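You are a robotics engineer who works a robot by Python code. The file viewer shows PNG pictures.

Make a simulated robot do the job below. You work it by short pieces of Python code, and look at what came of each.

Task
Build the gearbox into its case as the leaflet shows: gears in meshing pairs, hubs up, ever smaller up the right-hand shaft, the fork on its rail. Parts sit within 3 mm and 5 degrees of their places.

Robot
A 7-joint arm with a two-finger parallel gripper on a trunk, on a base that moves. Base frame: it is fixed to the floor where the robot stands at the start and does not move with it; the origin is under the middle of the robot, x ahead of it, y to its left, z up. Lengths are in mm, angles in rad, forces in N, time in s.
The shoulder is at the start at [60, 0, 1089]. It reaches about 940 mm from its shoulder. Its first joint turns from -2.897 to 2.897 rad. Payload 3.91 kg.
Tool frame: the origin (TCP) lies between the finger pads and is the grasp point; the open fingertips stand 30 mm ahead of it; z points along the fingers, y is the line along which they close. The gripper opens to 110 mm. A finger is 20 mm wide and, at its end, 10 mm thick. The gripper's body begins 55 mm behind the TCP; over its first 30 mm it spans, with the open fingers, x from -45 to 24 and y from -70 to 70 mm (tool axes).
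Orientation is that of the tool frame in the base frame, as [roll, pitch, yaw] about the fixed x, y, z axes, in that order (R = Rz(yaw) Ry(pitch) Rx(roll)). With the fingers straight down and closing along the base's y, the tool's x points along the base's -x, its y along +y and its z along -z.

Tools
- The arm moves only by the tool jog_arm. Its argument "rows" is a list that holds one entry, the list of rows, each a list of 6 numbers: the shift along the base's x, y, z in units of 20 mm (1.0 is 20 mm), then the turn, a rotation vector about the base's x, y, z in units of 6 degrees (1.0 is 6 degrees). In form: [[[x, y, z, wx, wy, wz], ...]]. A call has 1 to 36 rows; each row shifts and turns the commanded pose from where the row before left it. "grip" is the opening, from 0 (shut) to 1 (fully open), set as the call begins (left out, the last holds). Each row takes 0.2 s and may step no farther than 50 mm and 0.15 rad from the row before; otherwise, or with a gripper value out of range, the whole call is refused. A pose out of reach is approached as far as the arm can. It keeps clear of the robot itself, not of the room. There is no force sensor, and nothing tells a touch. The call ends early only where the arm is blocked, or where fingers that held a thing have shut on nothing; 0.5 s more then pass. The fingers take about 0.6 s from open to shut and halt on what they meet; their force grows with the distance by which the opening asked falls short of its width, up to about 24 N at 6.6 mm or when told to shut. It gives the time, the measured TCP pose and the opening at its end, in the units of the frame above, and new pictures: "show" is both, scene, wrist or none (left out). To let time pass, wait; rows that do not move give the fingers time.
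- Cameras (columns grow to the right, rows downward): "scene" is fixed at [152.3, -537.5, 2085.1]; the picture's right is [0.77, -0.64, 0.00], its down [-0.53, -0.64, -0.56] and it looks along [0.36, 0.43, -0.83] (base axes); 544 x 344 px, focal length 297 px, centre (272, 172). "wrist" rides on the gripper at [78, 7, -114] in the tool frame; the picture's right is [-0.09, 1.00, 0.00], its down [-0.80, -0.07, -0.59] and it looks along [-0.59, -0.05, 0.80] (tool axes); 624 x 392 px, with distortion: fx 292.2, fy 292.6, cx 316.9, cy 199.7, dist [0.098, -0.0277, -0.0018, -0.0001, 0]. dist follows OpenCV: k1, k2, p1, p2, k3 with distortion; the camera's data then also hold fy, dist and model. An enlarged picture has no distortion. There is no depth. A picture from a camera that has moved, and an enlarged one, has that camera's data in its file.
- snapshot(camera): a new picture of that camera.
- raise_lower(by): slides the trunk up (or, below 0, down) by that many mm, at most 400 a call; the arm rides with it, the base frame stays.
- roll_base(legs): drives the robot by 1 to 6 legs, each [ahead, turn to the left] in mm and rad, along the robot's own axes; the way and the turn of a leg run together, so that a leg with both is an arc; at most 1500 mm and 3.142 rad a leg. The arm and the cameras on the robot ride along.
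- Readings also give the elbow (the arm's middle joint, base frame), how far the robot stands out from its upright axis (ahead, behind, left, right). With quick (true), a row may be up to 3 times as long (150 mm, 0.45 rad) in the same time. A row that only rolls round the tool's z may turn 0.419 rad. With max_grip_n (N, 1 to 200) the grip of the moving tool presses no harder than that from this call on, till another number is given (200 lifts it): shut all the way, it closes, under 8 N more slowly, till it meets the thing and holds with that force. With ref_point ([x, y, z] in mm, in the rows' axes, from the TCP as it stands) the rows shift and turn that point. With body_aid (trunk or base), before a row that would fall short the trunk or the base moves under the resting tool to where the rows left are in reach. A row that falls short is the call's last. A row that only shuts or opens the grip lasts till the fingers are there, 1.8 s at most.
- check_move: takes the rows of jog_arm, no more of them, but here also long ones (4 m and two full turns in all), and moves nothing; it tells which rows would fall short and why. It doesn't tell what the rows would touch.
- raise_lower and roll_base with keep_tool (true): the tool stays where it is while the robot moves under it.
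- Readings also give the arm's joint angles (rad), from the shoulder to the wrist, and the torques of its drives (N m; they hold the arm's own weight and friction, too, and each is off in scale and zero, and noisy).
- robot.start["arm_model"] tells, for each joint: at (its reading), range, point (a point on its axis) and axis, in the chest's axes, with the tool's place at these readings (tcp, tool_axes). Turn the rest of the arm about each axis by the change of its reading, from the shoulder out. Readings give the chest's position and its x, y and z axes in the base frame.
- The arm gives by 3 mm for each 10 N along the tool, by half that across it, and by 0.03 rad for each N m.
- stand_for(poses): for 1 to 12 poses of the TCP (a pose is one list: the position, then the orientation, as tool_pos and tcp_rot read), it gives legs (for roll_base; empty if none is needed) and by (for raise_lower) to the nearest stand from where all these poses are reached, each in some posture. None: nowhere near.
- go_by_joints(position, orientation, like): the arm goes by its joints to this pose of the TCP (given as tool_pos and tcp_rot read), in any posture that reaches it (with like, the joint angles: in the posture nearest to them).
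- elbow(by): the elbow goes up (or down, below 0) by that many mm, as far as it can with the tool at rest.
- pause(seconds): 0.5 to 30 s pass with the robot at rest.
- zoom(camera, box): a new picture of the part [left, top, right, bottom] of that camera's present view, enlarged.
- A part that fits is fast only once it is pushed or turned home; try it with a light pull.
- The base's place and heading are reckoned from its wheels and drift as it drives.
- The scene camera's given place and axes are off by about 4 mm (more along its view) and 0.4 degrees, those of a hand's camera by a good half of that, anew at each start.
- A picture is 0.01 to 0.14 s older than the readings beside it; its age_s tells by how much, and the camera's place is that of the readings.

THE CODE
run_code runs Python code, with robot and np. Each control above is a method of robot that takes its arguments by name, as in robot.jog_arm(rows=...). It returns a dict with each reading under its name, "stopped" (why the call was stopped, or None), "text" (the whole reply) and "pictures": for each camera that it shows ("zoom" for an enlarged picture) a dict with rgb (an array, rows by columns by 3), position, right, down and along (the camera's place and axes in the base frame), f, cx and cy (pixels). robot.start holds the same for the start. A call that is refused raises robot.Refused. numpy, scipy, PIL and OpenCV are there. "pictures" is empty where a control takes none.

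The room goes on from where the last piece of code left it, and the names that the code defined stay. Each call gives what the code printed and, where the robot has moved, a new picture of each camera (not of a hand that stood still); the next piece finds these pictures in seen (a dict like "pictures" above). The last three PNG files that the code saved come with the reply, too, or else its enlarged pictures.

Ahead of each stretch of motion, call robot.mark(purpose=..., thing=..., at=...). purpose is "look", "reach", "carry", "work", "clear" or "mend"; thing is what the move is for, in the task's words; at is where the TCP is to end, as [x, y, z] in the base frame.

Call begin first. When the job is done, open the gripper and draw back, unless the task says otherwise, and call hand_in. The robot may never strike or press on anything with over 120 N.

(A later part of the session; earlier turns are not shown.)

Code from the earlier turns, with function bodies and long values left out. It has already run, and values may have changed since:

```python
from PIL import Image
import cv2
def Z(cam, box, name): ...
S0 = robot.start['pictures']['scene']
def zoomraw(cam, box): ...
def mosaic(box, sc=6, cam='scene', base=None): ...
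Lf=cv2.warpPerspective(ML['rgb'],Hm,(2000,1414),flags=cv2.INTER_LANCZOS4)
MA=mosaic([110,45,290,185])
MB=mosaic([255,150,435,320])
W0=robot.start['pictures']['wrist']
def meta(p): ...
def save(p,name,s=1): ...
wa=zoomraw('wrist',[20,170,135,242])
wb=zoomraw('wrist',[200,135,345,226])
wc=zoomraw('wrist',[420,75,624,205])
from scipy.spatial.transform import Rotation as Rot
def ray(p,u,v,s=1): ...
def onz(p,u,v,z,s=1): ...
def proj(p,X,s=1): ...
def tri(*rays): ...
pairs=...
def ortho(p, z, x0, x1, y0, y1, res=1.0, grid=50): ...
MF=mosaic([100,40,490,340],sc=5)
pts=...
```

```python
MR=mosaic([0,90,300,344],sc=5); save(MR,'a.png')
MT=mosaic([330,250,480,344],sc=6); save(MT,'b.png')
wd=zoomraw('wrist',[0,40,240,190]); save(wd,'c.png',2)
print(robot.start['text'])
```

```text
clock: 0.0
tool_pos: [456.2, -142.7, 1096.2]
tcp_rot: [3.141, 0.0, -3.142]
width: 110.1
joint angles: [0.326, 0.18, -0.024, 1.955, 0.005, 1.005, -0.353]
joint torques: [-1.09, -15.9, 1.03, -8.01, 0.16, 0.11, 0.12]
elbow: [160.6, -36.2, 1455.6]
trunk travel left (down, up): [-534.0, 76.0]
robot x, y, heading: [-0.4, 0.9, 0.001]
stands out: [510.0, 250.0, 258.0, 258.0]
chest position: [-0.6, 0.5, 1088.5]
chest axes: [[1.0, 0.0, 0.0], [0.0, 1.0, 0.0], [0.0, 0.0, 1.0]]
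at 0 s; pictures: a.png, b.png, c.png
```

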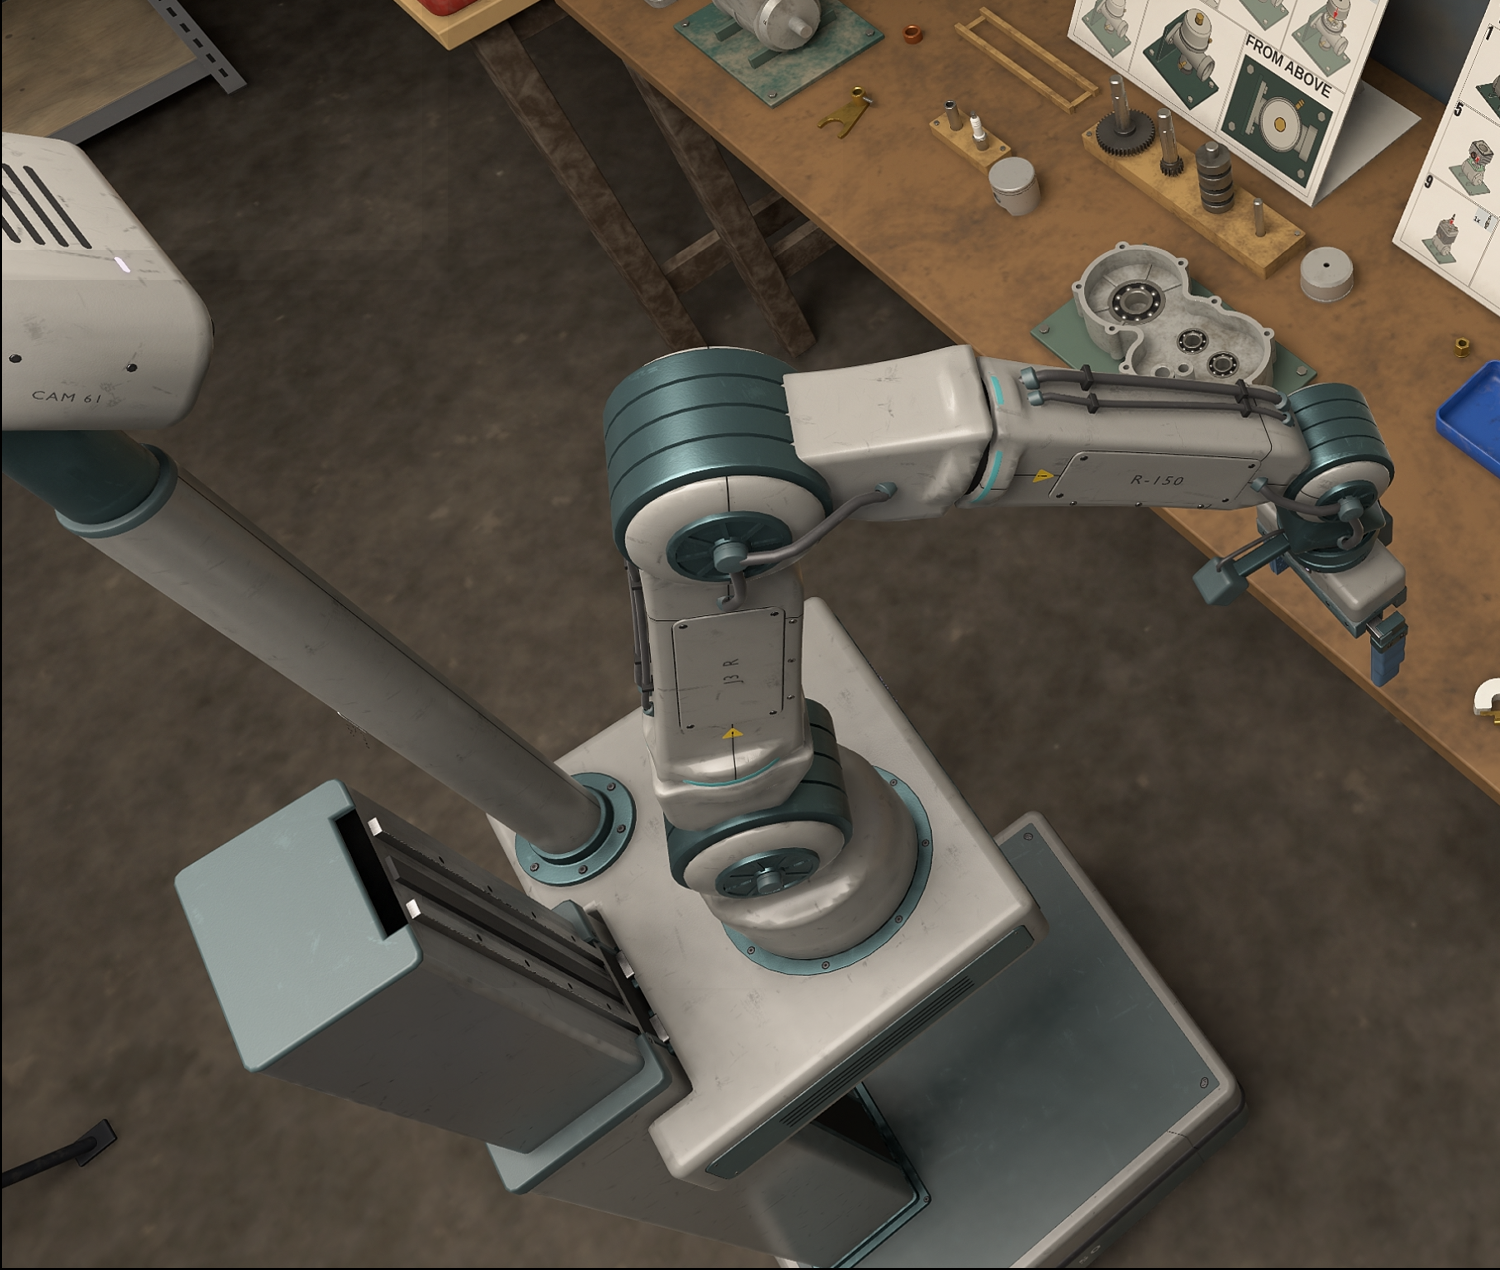

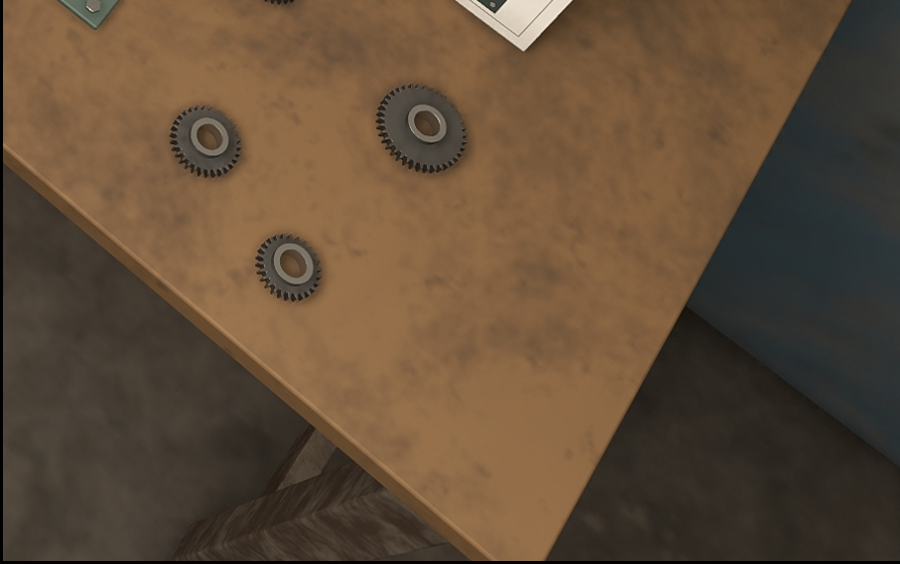

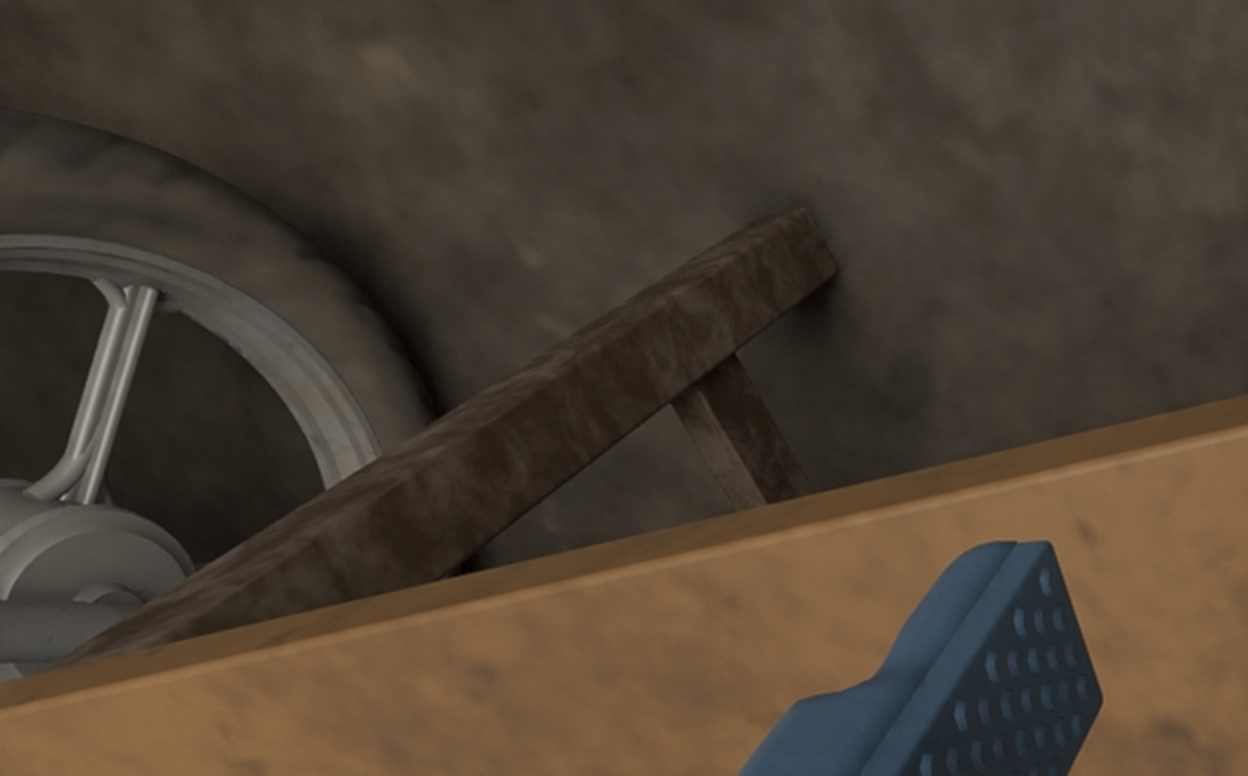

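```python
e1=onz(MA,4,385,800,1.5); e2=onz(MA,770,1025,800,1.5); e3=onz(MB,6,545,800,1.5); e4=onz(MB,1170,1528,800,1.5)
print(e1,e2,e3,e4)
ang=np.arctan2(e4[0]-e1[0],e1[1]-e4[1]); print(np.degrees(ang))
Bv=np.array([np.cos(ang),np.sin(ang),0]); Lv=np.array([-np.sin(ang),np.cos(ang),0]); Zv=np.array([0,0,1.])
def bl(P): return np.array([P@Bv,P@Lv,P[2]])
def xy(b,l,z=0): return b*Bv+l*Lv+z*Zv
for e in (e1,e2,e3,e4): print('edge',bl(e))
print('foot R',bl(onz(wd,806,208,0,2)),bl(onz(wd,836,270,0,2)),'wheel',bl(onz(wd,0,110,60,2)),bl(onz(wd,250,190,60,2)))
print('foot L',bl(onz(MR,797,355,0)),bl(onz(MR,815,338,0)),bl(onz(MR,690,360,0)))
for z in (900,929):
    print('chest',[onz(MR,u,v,z) for u,v in [(815,598),(1035,905),(672,1172),(485,812)]])
for z in (200,300): print('base',[onz(MR,u,v,z) for u,v in [(1033,813),(1235,1085)]])
print('col',[onz(MR,u,v,1150) for u,v in [(335,782),(420,955),(250,1068),(177,878)]])
print('table2',bl(onz(MR,445,35,800)))
am=robot.start['arm_model']
AP=np.array(am['point']); AA=np.array(am['axis']); AA/=np.linalg.norm(AA,axis=1)[:,None]; Q0=np.array(am['at'])
print(np.linalg.norm(AP[3]-AP[1]),np.linalg.norm(AP[5]-AP[3]))
for k,P in {'shaftR':[730,580,900],'g21':[642,1122,832],'case':[617,245,950],'gE':[796,-615,832]}.items():
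    print(k,robot.stand_for(poses=[P+[3.14,0,-3.0]])['text'])
print(robot.stand_for(poses=[[642,1122,832,3.14,0,-3.0],[617,245,950,3.14,0,-3.0],[730,580,900,3.14,0,-3.0]])['text'])
print(robot.stand_for(poses=[[796,-615,832,3.14,0,-3.0],[809,-472,832,3.14,0,-3.0],[611,289,900,3.14,0,-3.0]])['text'])
```

```text
[ 320.24 1291.81  800.  ] [441.22 452.58 800.  ] [500.33   3.67 800.  ] [ 598.04 -692.4   800.  ]
7.969953797928896
edge [ 496.26 1234.93  800.  ]
edge [499.71 387.03 800.  ]
edge [496.01 -65.74 800.  ]
edge [ 496.26 -768.63  800.  ]
foot R [ 536.14 -846.89    0.  ] [ 582.66 -848.48    0.  ] wheel [  344.17 -1318.75    60.  ] [  427.78 -1190.12    60.  ]
foot L [ 537.61 1186.82    0.  ] [ 580.72 1193.96    0.  ] [ 406.58 1314.98    0.  ]
chest [array([160.32, 227.81, 900.  ]), array([ 164.25, -123.59,  900.  ]), array([-137.95, -116.73,  900.  ]), array([-139.36,  225.64,  900.  ])]
chest [array([160.12, 209.09, 929.  ]), array([ 163.96, -133.72,  929.  ]), array([-130.85, -127.03,  929.  ]), array([-132.22,  206.97,  929.  ])]
base [array([233.21, 221.75, 200.  ]), array([ 238.37, -204.81,  200.  ])]
base [array([228.92, 181.47, 300.  ]), array([ 233.81, -222.46,  300.  ])]
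col [array([-145.09,  146.39, 1150.  ]), array([-142.57,    3.12, 1150.  ]), array([-242.53,    3.2 , 1150.  ]), array([-242.48,  146.76, 1150.  ])]
table2 [ 359.57 1257.3   800.  ]
381.802894174468 352.01042598195863
shaftR legs: [[0.0, 0.785], [318.2, 0.0], [0.0, -0.785]]
by: 0.0
g21 legs: [[0.0, 1.012], [707.5, 0.0], [0.0, -1.012]]
by: 0.0
case legs: [[0.0, -1.571], [-75.0, 0.0], [0.0, 1.571]]
by: 0.0
gE legs: [[0.0, -0.644], [375.0, 0.0], [0.0, 0.644]]
by: 0.0
legs: [[0.0, 1.012], [707.5, 0.0], [0.0, -1.012]]
by: 0.0
legs: [[0.0, -0.644], [375.0, 0.0], [0.0, 0.644]]
by: 0.0
at 0 s; pictures: scene, wrist
```

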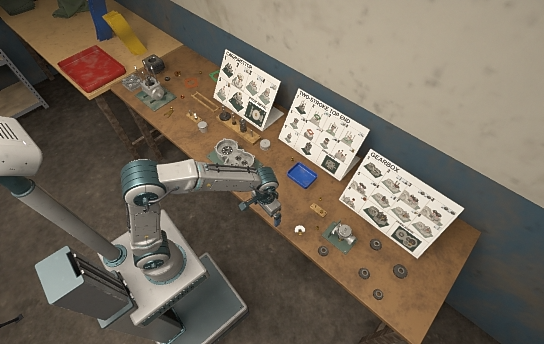

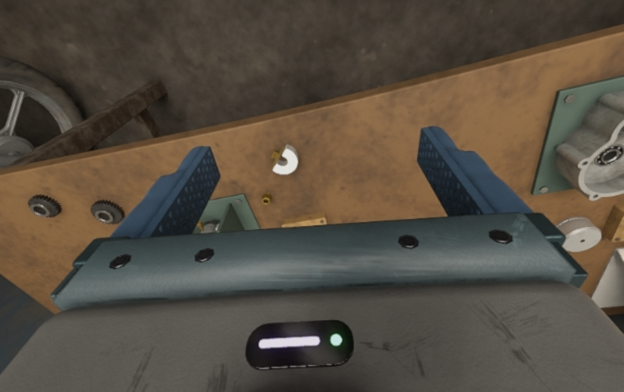

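```python
def zoom_at(cam,P,base,scale=6):
    u,v=proj(base,P)
    H,W=base['rgb'].shape[:2]
    bw,bh=W/scale,H/scale
    l=min(max(u-bw/2,0),W-bw); t=min(max(v-bh/2,0),H-bh)
    return zoomraw(cam,[l,t,l+bw,t+bh])
G={'g21':[642.5,1122.6,818],'gA':[606.5,-344.4,815],'gB':[671.1,-523.5,815],'gC':[649.3,-614.7,815],'gD':[808.9,-472.7,815],'gE':[796,-615.4,815],'bush':[633.5,913.9,812],'fork':[505,853,803]}
tiles=[]; ZS={}
for k,P in G.items():
    p=zoom_at('scene',np.array(P),S0); ZS[k]=p
    z={'bush':812,'fork':803}.get(k,809)
    t=ortho(p,z,P[0]-48,P[0]+48,P[1]-48,P[1]+48,0.2,10)[:480,:480].copy()
    cv2.putText(t,k,(200,470),0,0.8,(255,255,255),2); tiles.append(t)
save(np.vstack([np.hstack(tiles[:4]),np.hstack(tiles[4:])]),'a.png')
ZS['rack']=zoom_at('scene',np.array([745,470,860]),S0); save(ZS['rack'],'b.png',3)
save(Lf[560:1400,500:2000],'c.png',1.3)
```

```text
at 0 s; pictures: a.png, b.png, c.png
```

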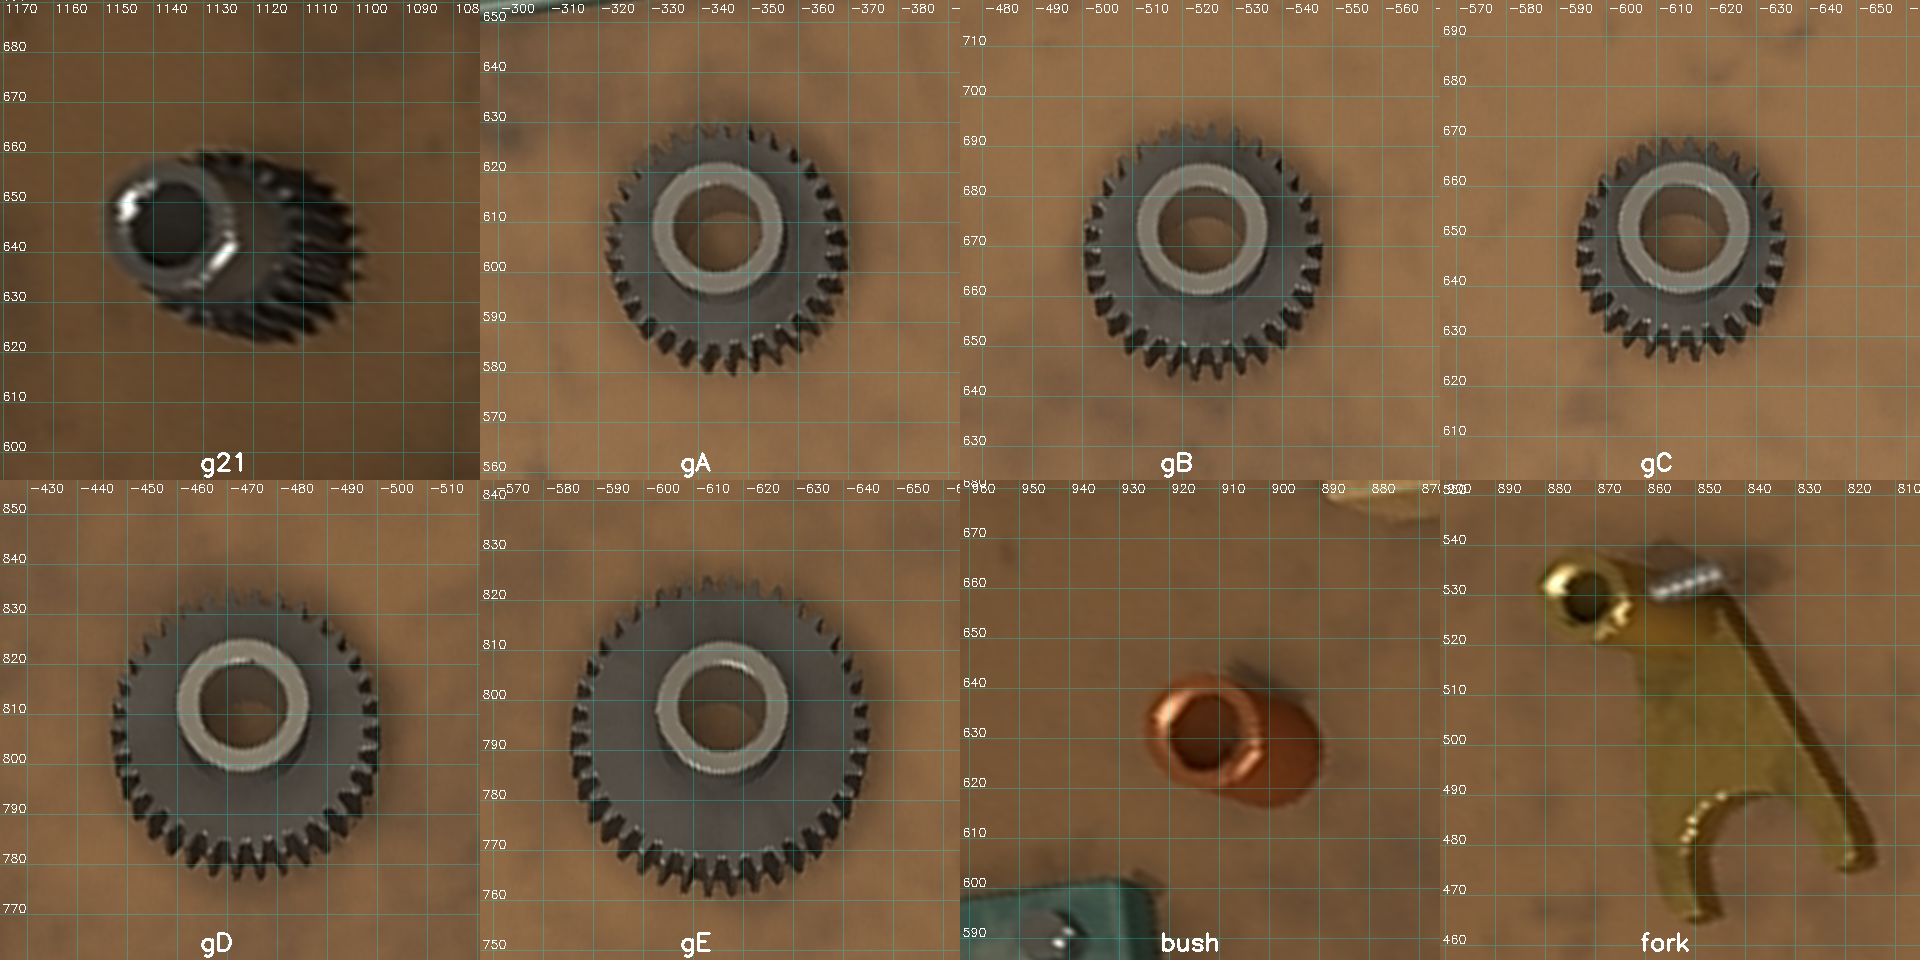

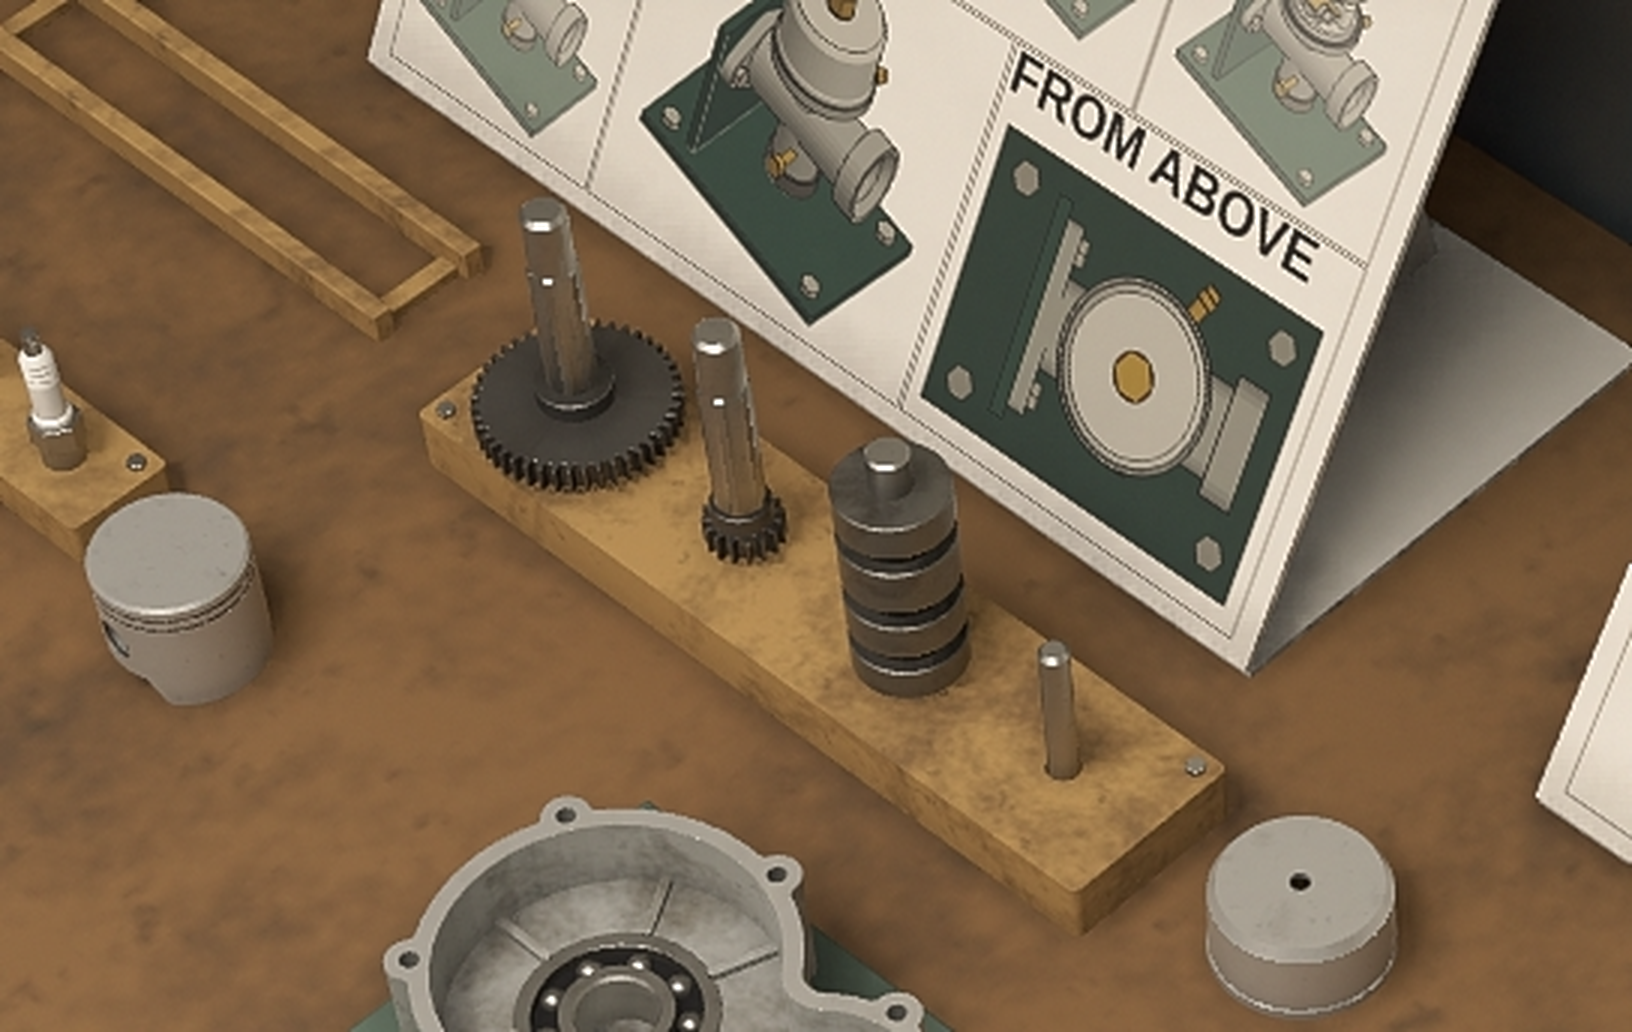

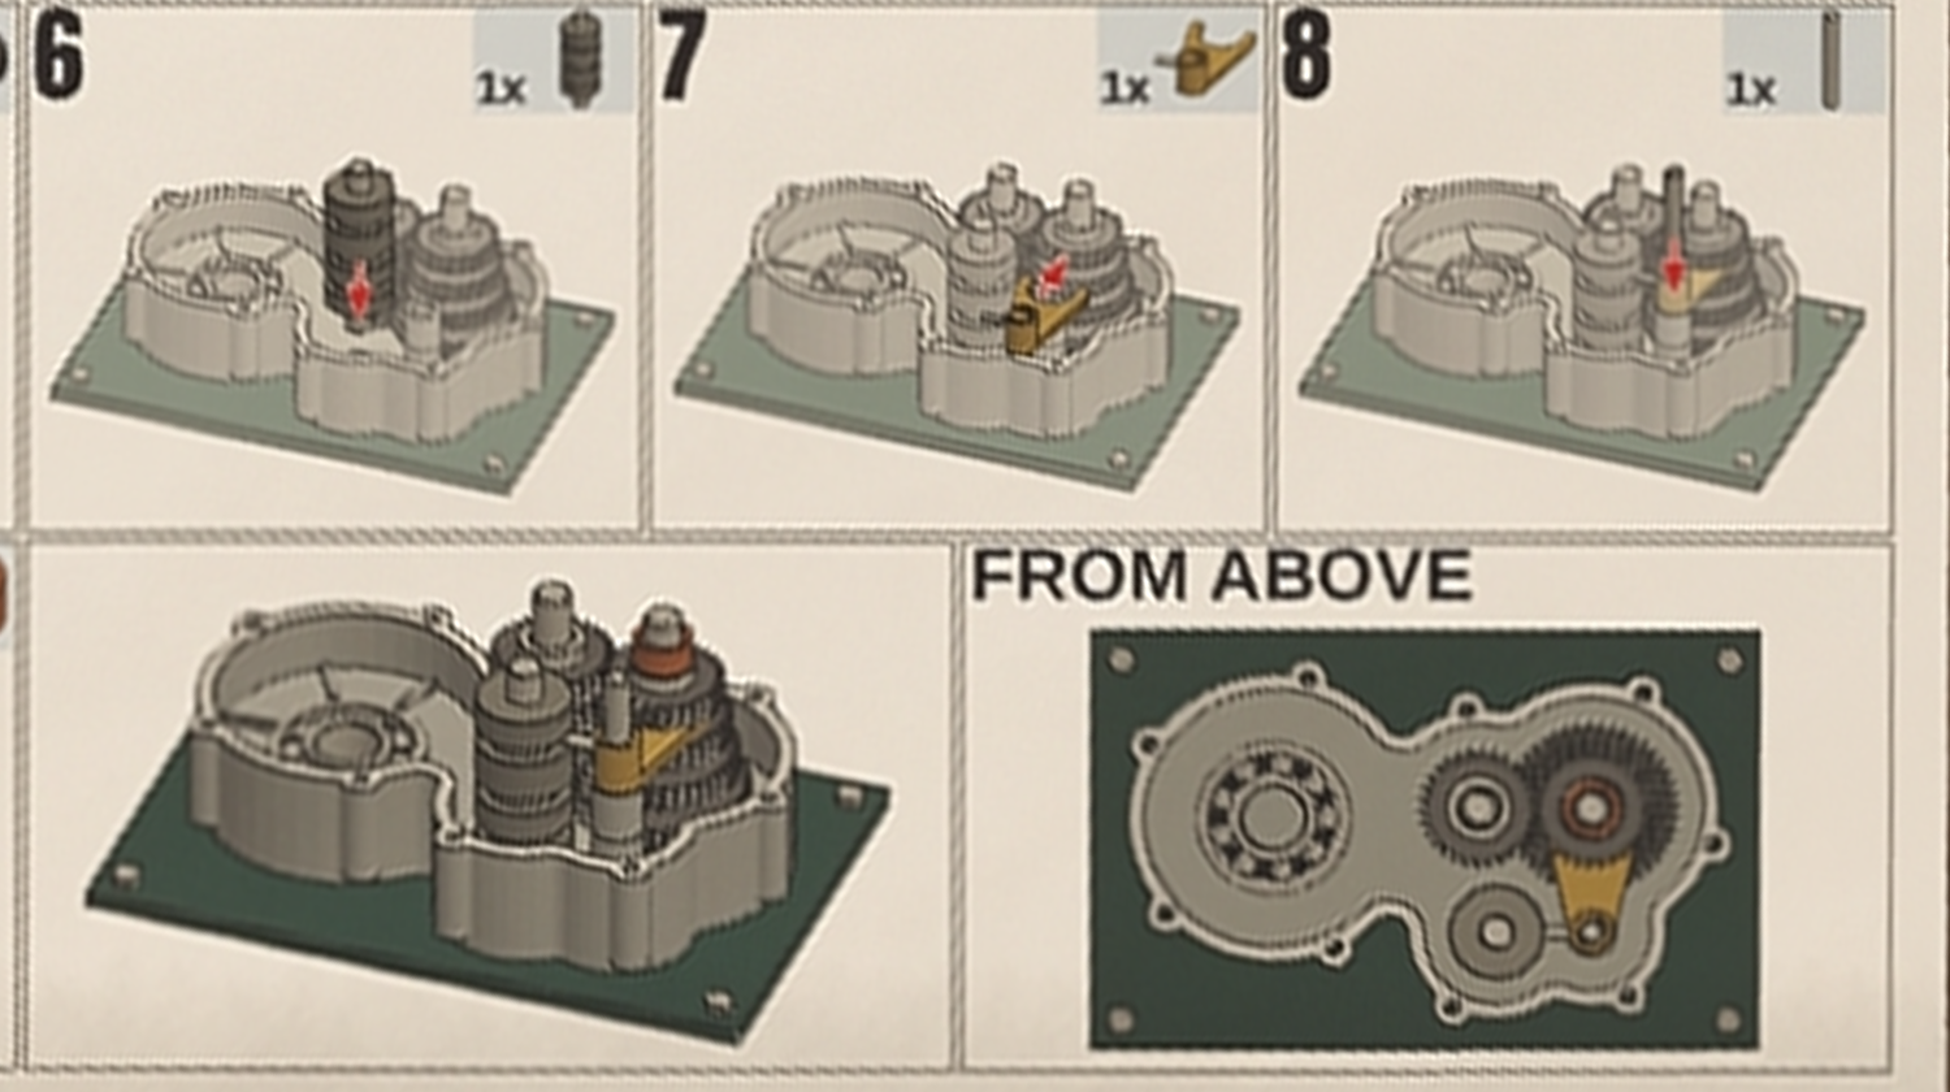

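```python
LOG=[]
def show(r):
    print('t',r['clock'],'stop',r['stopped'],'pos',np.array(r['tool_pos']),'bl',bl(np.array(r['tool_pos'])),'rot',r['tcp_rot'],'w',r['width'])
    print('  q',r['joint angles'],'tau',r['joint torques'],'base',r['robot x, y, heading'],'chest',r['chest position'])
robot.mark(purpose='reach',thing='left-hand shaft in its rack',at=[742,505,915])
r=robot.roll_base(legs=[[420.6,1.71]]); LOG.append(r); show(r); print(r['text'])
```

```text
t 4.5 stop None pos [ 356.4  743.1 1094.9] bl [ 455.99  686.51 1094.9 ] rot [-3.14, 0.0, -1.482] w 110.1
  q [0.326, 0.182, -0.024, 1.955, 0.005, 1.005, -0.353] tau [-0.33, -16.23, 0.94, -7.83, 0.2, 0.01, 0.09] base [248.8, 273.0, 1.66] chest [252.9, 276.0, 1088.5]
clock: 4.5
tool_pos: [356.4, 743.1, 1094.9]
tcp_rot: [-3.14, 0.0, -1.482]
width: 110.1
joint angles: [0.326, 0.182, -0.024, 1.955, 0.005, 1.005, -0.353]
joint torques: [-0.33, -16.23, 0.94, -7.83, 0.2, 0.01, 0.09]
elbow: [272.6, 437.7, 1454.4]
trunk travel left (down, up): [-534.0, 76.0]
robot x, y, heading: [248.8, 273.0, 1.66]
stands out: [510.0, 253.0, 258.0, 258.0]
chest position: [252.9, 276.0, 1088.5]
chest axes: [[-0.0884, 0.9961, 0.0002], [-0.9961, -0.0884, 0.0001], [0.0001, -0.0001, 1.0]]
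cut short: leg 1
at 4 s; pictures: scene, wrist
```

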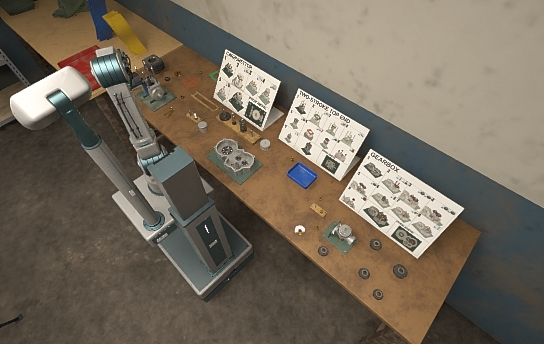

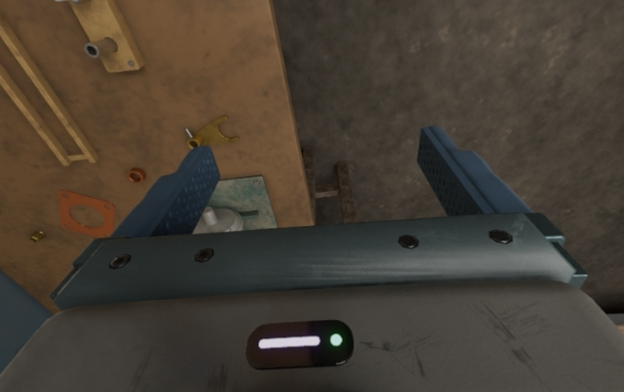

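```python
print({k:v for k,v in r.items() if k not in('pictures','text')})
W1=seen['wrist']; print(meta(W1))
def Rof(r): return Rot.from_euler('xyz',r['tcp_rot']).as_matrix()
def Rc(p): return np.array([p['right'],p['down'],p['along']]).T
for rr,w in ((robot.start,W0),(r,W1)):
    print(Rof(rr).T@(w['position']-rr['tool_pos'])); print(np.array2string(Rof(rr).T@Rc(w),precision=4))
M2=mosaic([110,110,290,310],sc=6); save(M2,'a.png')
ZS['case']=zoom_at('scene',np.array([590,300,840]),S0); save(ZS['case'],'b.png',3)
wf1=zoomraw('wrist',[160,100,264,165]); save(wf1,'c.png',2)
wb1=zoomraw('wrist',[85,140,189,205]); wp1=zoomraw('wrist',[60,15,164,80])
```

```text
{'stopped': None, 'clock': 4.5, 'tool_pos': [356.4, 743.1, 1094.9], 'tcp_rot': [-3.14, 0.0, -1.482], 'width': 110.1, 'joint angles': [0.326, 0.182, -0.024, 1.955, 0.005, 1.005, -0.353], 'joint torques': [-0.33, -16.23, 0.94, -7.83, 0.2, 0.01, 0.09], 'elbow': [272.6, 437.7, 1454.4], 'trunk travel left (down, up)': [-534.0, 76.0], 'robot x, y, heading': [248.8, 273.0, 1.66], 'stands out': [510.0, 253.0, 258.0, 258.0], 'chest position': [252.9, 276.0, 1088.5], 'chest axes': [[-0.0884, 0.9961, 0.0002], [-0.9961, -0.0884, 0.0001], [0.0001, -0.0001, 1.0]], 'cut short': 'leg 1'}
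{'position': array([ 355.6,  665.9, 1207.9]), 'right': array([-1., -0., -0.]), 'down': array([-0.  ,  0.8 ,  0.59]), 'along': array([ 0.  ,  0.59, -0.8 ]), 'f': np.float64(292.2), 'cx': np.float64(316.9), 'cy': np.float64(199.7), 'fy': np.float64(292.6), 'dist': array([ 0.1 , -0.03, -0.  , -0.  ,  0.  ]), 'model': 'radial', 'age_s': np.float64(0.02)}
[  76.6     5.14 -113.3 ]
[[-0.0875 -0.8011 -0.5921]
 [ 0.9961 -0.0703 -0.0522]
 [ 0.0002 -0.5944  0.8042]]
[  76.82    7.46 -113.01]
[[-0.0886 -0.8008 -0.5923]
 [ 0.9961 -0.072  -0.0514]
 [-0.0015 -0.5945  0.804 ]]
at 4 s; pictures: a.png, b.png, c.png
```

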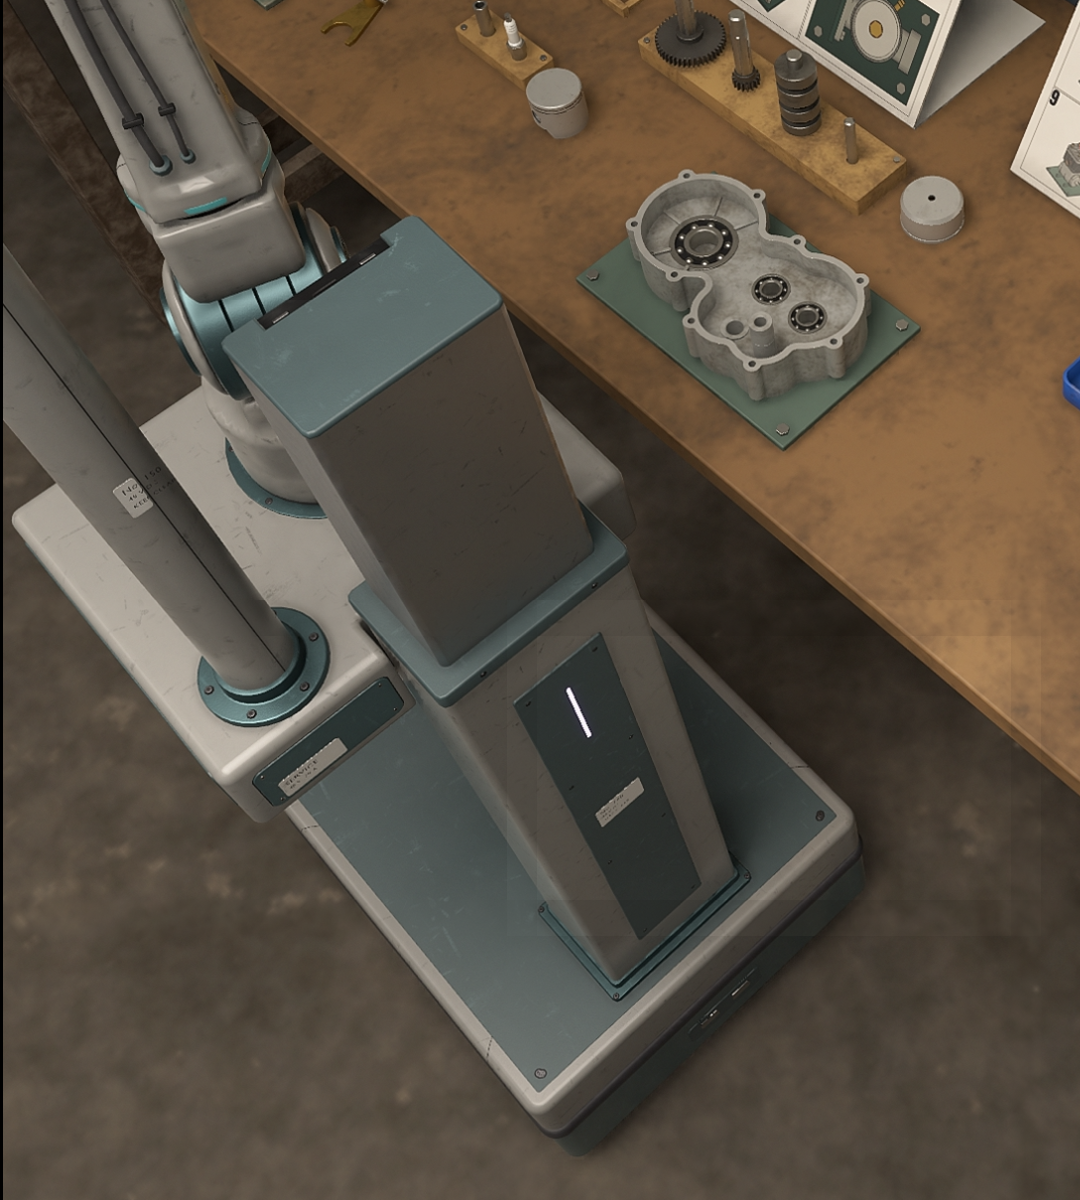

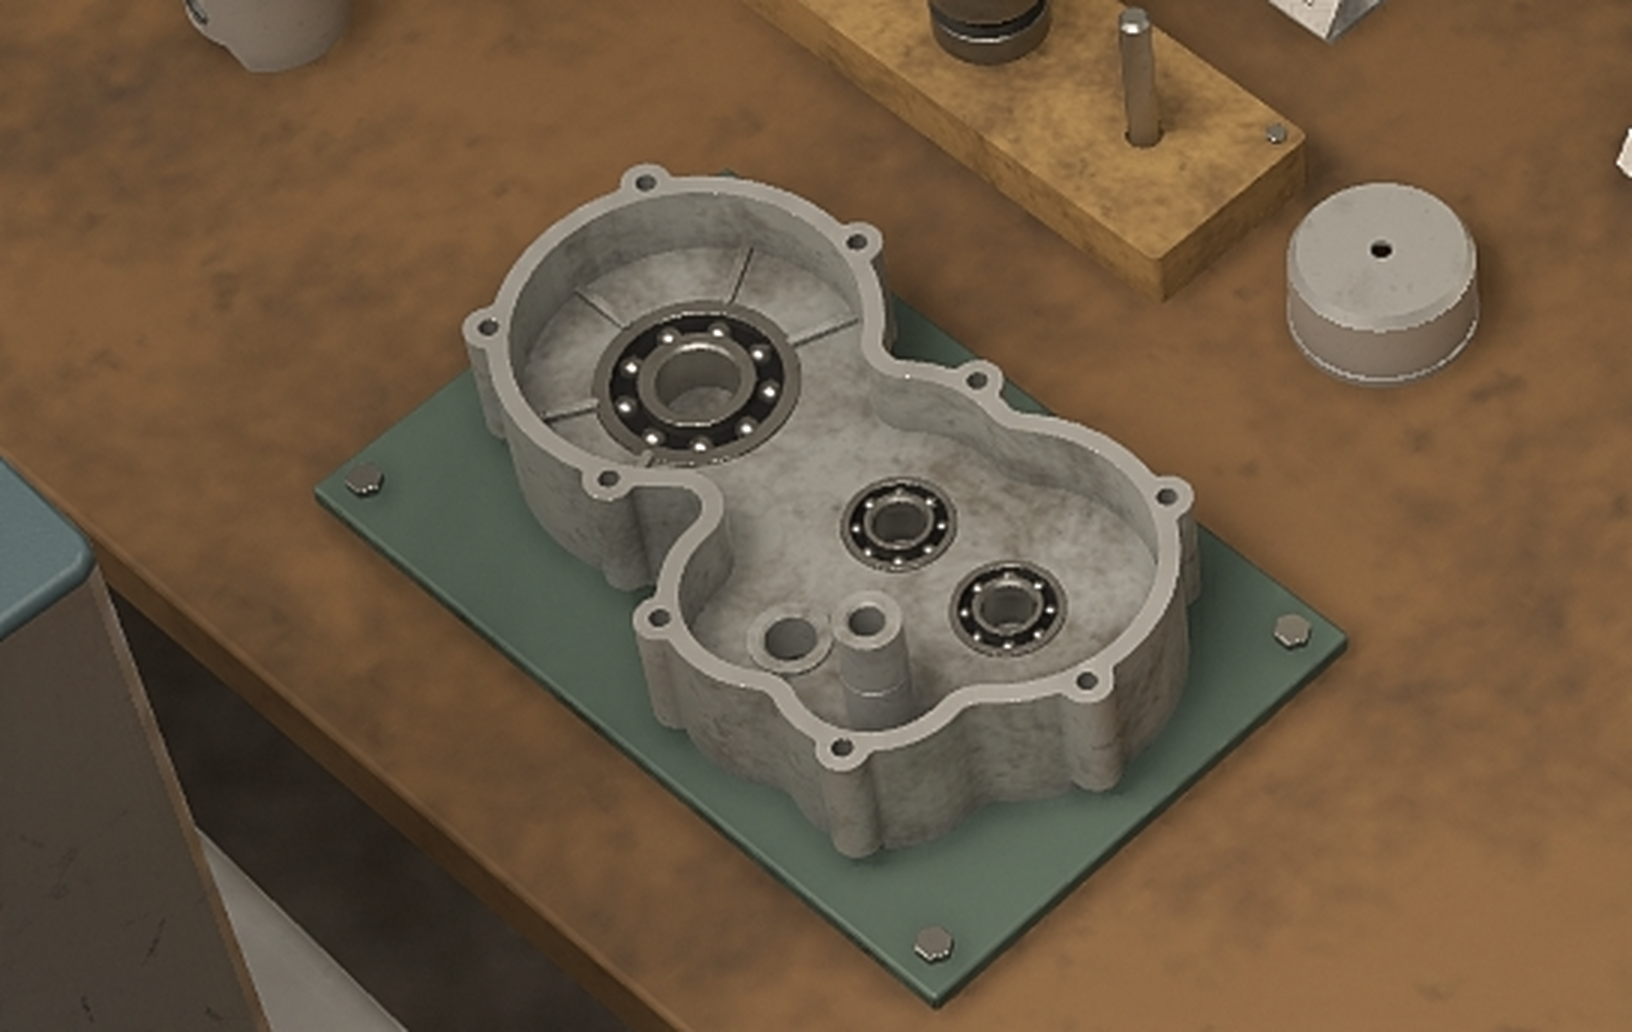

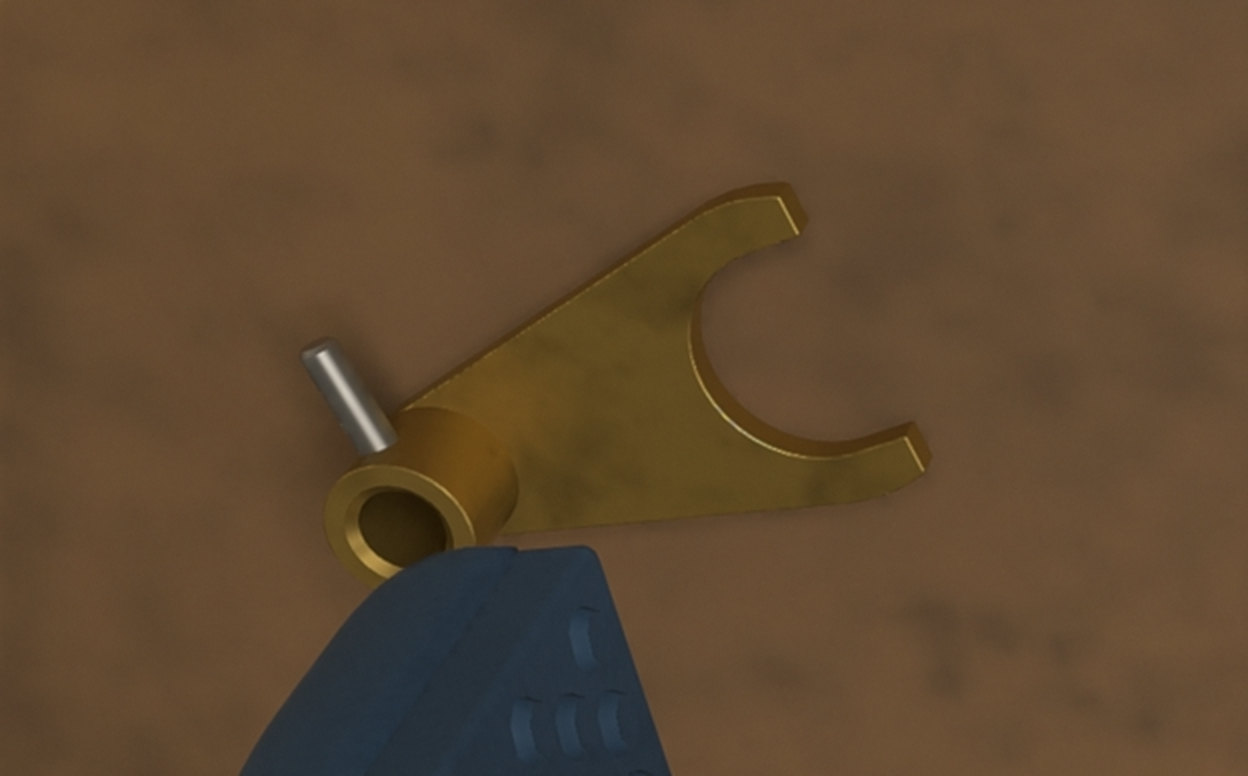

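```python
print('fork tips wrist',onz(wf1,790,215,804,2),onz(wf1,915,452,804,2),'boss',onz(wf1,400,530,817,2), 'notch',onz(wf1,728,420,804,2))
print('bush wrist',onz(W1,136,175,812),'edge',bl(onz(W1,273,10,800)),bl(onz(W1,309,220,800)))
pk=ZS['rack']
def vert_top(p,u,v,XY,s=1):
    o,d=ray(p,u,v,s); t=((np.array(XY[:2])-o[:2])@d[:2])/(d[:2]@d[:2]); return o+t*d
c0=onz(pk,1083,935,800,3); print('rack corner',c0,vert_top(pk,1076,890,c0,3))
zt=vert_top(pk,1076,890,c0,3)[2]
print('rack top corners',[bl(onz(pk,u,v,zt,3)) for u,v in [(1076,892),(1226,768),(420,408)]])
rb=onz(pk,1063,766,zt,3); print('rail',rb,bl(rb),vert_top(pk,1054,651,rb,3))
def onb(p,u,v,b,s=1):
    o,d=ray(p,u,v,s); return o+d*(b-o@Bv)/(d@Bv)
for k,(u,v) in {'drumtop':(886,452),'drumsh':(893,486),'Ltop':(716,333),'Rtop':(543,212),'Rgear':(578,398),'Lgear':(744,518)}.items():
    P=onb(pk,u,v,bl(rb)[0],3); print(k,P,bl(P))
print('leaflet',bl(onz(pk,1249,672,800,3)),bl(onz(pk,368,62,800,3)))
o,d=ray(MA,1536,330,1.5); l0=bl(onz(pk,1249,672,800,3))[1]; print('leaflet top',bl(o+d*(l0-o@Lv)/(d@Lv)))
pc=ZS['case']
LUGpx=[(487,327),(645,182),(857,242),(977,380),(1167,495),(1087,680),(842,747),(658,617),(608,478)]
LUGs=np.array([onz(pc,u,v,859,3) for u,v in LUGpx]); print(np.array([bl(p) for p in LUGs]))
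print('bolts',[bl(onz(pc,u,v,812,3)) for u,v in [(363,478),(933,942),(1291,628)]])
print('bear',[bl(onz(pc,u,v,830,3)) for u,v in [(898,523),(1008,608),(790,639)]])
```

```text
fork tips wrist [482.42 822.12 804.  ] [472.43 852.41 804.  ] boss [532.8  856.62 817.  ] notch [494.74 848.17 804.  ]
bush wrist [634.17 911.9  812.  ] edge [498.77 635.16 800.  ] [507.03 952.64 800.  ]
rack corner [734.05 325.28 800.  ] [733.23 325.83 821.9 ]
rack top corners [array([770.77, 220.47, 821.9 ]), array([837.41, 220.67, 821.9 ]), array([772.1 , 520.57, 821.9 ])]
rail [760.38 367.58 821.9 ] [804.  258.6 821.9] [760.57 367.45 874.75]
drumtop [751.05 434.26 912.94] [804.   325.93 912.94]
drumsh [751.24 432.88 899.33] [804.   324.53 899.33]
Ltop [740.78 507.58 912.86] [804.   399.96 912.86]
Rtop [729.96 584.85 912.73] [804.   477.99 912.73]
Rgear [730.02 584.45 831.88] [804.   477.58 831.88]
Lgear [740.78 507.61 831.43] [804.   400.   831.43]
leaflet [884.68 256.26 800.  ] [883.13 677.22 800.  ]
leaflet top [1033.54  256.26 1061.85]
[[600.35 324.79 859.  ]
 [668.94 331.36 859.  ]
 [695.47 267.89 859.  ]
 [683.02 204.73 859.  ]
 [690.32 134.78 859.  ]
 [629.09 106.26 859.  ]
 [567.34 140.55 859.  ]
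 [563.12 210.91 859.  ]
 [586.78 257.64 859.  ]]
bolts [array([557.25, 342.71, 812.  ]), array([557.5 , 100.37, 812.  ]), array([703.53, 100.51, 812.  ])]
bear [array([644.71, 202.02, 830.  ]), array([644.81, 156.59, 830.  ]), array([594.9 , 195.17, 830.  ])]
at 4 s; pictures: none, as the robot has not moved
```

```python
import time
from scipy.interpolate import CubicSpline
R0=np.diag([-1.,1,-1])
def Rpsi(psi): return Rot.from_rotvec([0,0,psi]).as_matrix()@R0
CMD={'p':np.array(r['tool_pos'],float),'R':Rpsi(1.6596)}
def rounded(pts,rad):
    pts=[np.array(p,float) for p in pts]; out=[pts[0]]
    for i in range(1,len(pts)-1):
        a,b,c=pts[i-1],pts[i],pts[i+1]
        la,lc=np.linalg.norm(b-a),np.linalg.norm(c-b)
        rr=rad[i-1] if hasattr(rad,'__len__') else rad
        da=min(rr,la*(1 if i==1 else .5)); dc=min(rr,lc*(1 if i==len(pts)-2 else .5))
        p0=b+(a-b)*da/la; p2=b+(c-b)*dc/lc
        for t in np.linspace(0,1,20): out.append((1-t)**2*p0+2*t*(1-t)*b+t*t*p2)
    out.append(pts[-1]); return np.array(out)
def plan(wps,R=None,vmax=40,rad=40,n=None,rwin=(0,1),acc=10):
    P=rounded([CMD['p']]+list(wps),rad)
    s=np.r_[0,np.cumsum(np.linalg.norm(np.diff(P,axis=0),axis=1))]; L=s[-1]
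    R=CMD['R'] if R is None else R
    rv=Rot.from_matrix(R@CMD['R'].T).as_rotvec(); A=np.linalg.norm(rv)
    N=n or 1
    while True:
        k=np.arange(N)+.5
        ramp=max(1,vmax/acc)
        w=np.minimum(1,np.minimum(k,N-k)/ramp); u=np.r_[0,np.cumsum(w)]/w.sum()
        ur=np.clip((u-rwin[0])/(rwin[1]-rwin[0]),0,1)
        if (np.diff(u).max()*L<=vmax+1e-6 and np.diff(ur).max()*A<=0.135): break
        N+=1
    Q=np.stack([np.interp(u*L,s,P[:,i]) for i in range(3)],1) if L>1e-9 else np.repeat(P[:1],N+1,0)
    rows=np.hstack([np.diff(Q,axis=0)/20,np.diff(ur)[:,None]*rv/np.radians(6)])
    return rows,Q[-1],R
def go(wps,R=None,grip=None,check=False,pre=0,post=0,kw=None,**k):
    rows,p,R=plan(wps,R,**k)
    rows=np.vstack([np.zeros((pre,6)),rows,np.zeros((post,6))])
    if check:
        print(len(rows),robot.check_move(rows=[rows.tolist()])['text']); return
    a=dict(rows=[rows.tolist()]); 
    if grip is not None: a['grip']=float(grip)
    if kw: a.update(kw)
    r=robot.jog_arm(**a); CMD['p']=p; CMD['R']=R
    r['cmd']=(p.copy(),R.copy()); LOG.append(r); show(r)
    print('  rows',len(rows),'meas-cmd',np.array(r['tool_pos'])-p,'rot err mrad',1000*Rot.from_matrix(Rof(r)@R.T).as_rotvec())
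    extra=[k for k in r if k not in LOG[0] and k!='cmd']
    if r['stopped'] or extra: print(r['text'])
    return r
def wmosaic(sc=3,box=(0,0,624,250)):
    l,t,rr,b=box; bw,bh=624/sc,392/sc
    nx=max(1,int(np.ceil((rr-l-bw)/(bw*.85)-1e-9))+1); ny=max(1,int(np.ceil((b-t-bh)/(bh*.85)-1e-9))+1)
    f=292.2*sc; cx=(316.9-l)*sc; cy=(199.7-t)*sc; W=int((rr-l)*sc); H=int((b-t)*sc)
    acc=np.zeros((H,W,3),np.float32); w=np.zeros((H,W),np.float32)
    for x in np.linspace(l,max(l,rr-bw),nx):
        for y in np.linspace(t,max(t,b-bh),ny):
            p=zoomraw('wrist',[x,y,x+bw,y+bh]); s=f/p['f']
            M=np.array([[s,0,cx-.5-s*(p['cx']-.5)],[0,s,cy-.5-s*(p['cy']-.5)]])
            im=cv2.warpAffine(p['rgb'].astype(np.float32),M,(W,H),flags=cv2.INTER_CUBIC)
            m=np.zeros(p['rgb'].shape[:2],np.uint8); m[3:-3,3:-3]=1
            m=cv2.distanceTransform(m,cv2.DIST_L2,3)
            m=cv2.warpAffine(m,M,(W,H))
            acc+=im*m[...,None]; w+=m
    d={k:p[k] for k in ['position','right','down','along']}
    d.update(rgb=np.clip(acc/np.maximum(w,1e-6)[...,None],0,255).astype(np.uint8),f=f,cx=cx,cy=cy,cmd=(CMD['p'].copy(),CMD['R'].copy()),rd=LOG[-1])
    return d
V={}
V['w1']=wmosaic()
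PSI=0.115
robot.mark(purpose='reach',thing='left-hand shaft in its rack',at=[741,507,915])
go([xy(690,440,1060)],Rpsi(PSI),check=True)
go([xy(690,440,1060)],Rpsi(PSI),grip=0.45)
t=time.time(); V['w2']=wmosaic(); print(time.time()-t); save(V['w2'],'a.png')
```

```text
16 every row is in reach
t 7.9 stop None pos [ 622.6  532.1 1059.2] bl [ 690.36  440.63 1059.2 ] rot [3.141, -0.002, -3.022] w 49.4
  q [0.75, 0.262, -0.492, 1.997, 0.155, 0.923, 0.218] tau [-0.94, -16.33, -0.57, -7.81, 0.14, -0.02, 0.09] base [248.8, 273.0, 1.66] chest [252.8, 276.2, 1088.5]
  rows 16 meas-cmd [ 0.27  0.68 -0.8 ] rot err mrad [0.35 2.06 4.59]
clock: 7.9
tool_pos: [622.6, 532.1, 1059.2]
tcp_rot: [3.141, -0.002, -3.022]
width: 49.4
joint angles: [0.75, 0.262, -0.492, 1.997, 0.155, 0.923, 0.218]
joint torques: [-0.94, -16.33, -0.57, -7.81, 0.14, -0.02, 0.09]
elbow: [340.6, 425.8, 1446.2]
joints allow a turn about the tool's z of: [3.665, -3.491]
trunk travel left (down, up): [-534.0, 76.0]
robot x, y, heading: [248.8, 273.0, 1.66]
stands out: [280.0, 253.0, 258.0, 445.0]
chest position: [252.8, 276.2, 1088.5]
chest axes: [[-0.0885, 0.9961, -0.0001], [-0.9961, -0.0885, 0.0], [0.0, 0.0001, 1.0]]
14.654111623764038
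at 8 s; pictures: scene, wrist, a.png
```

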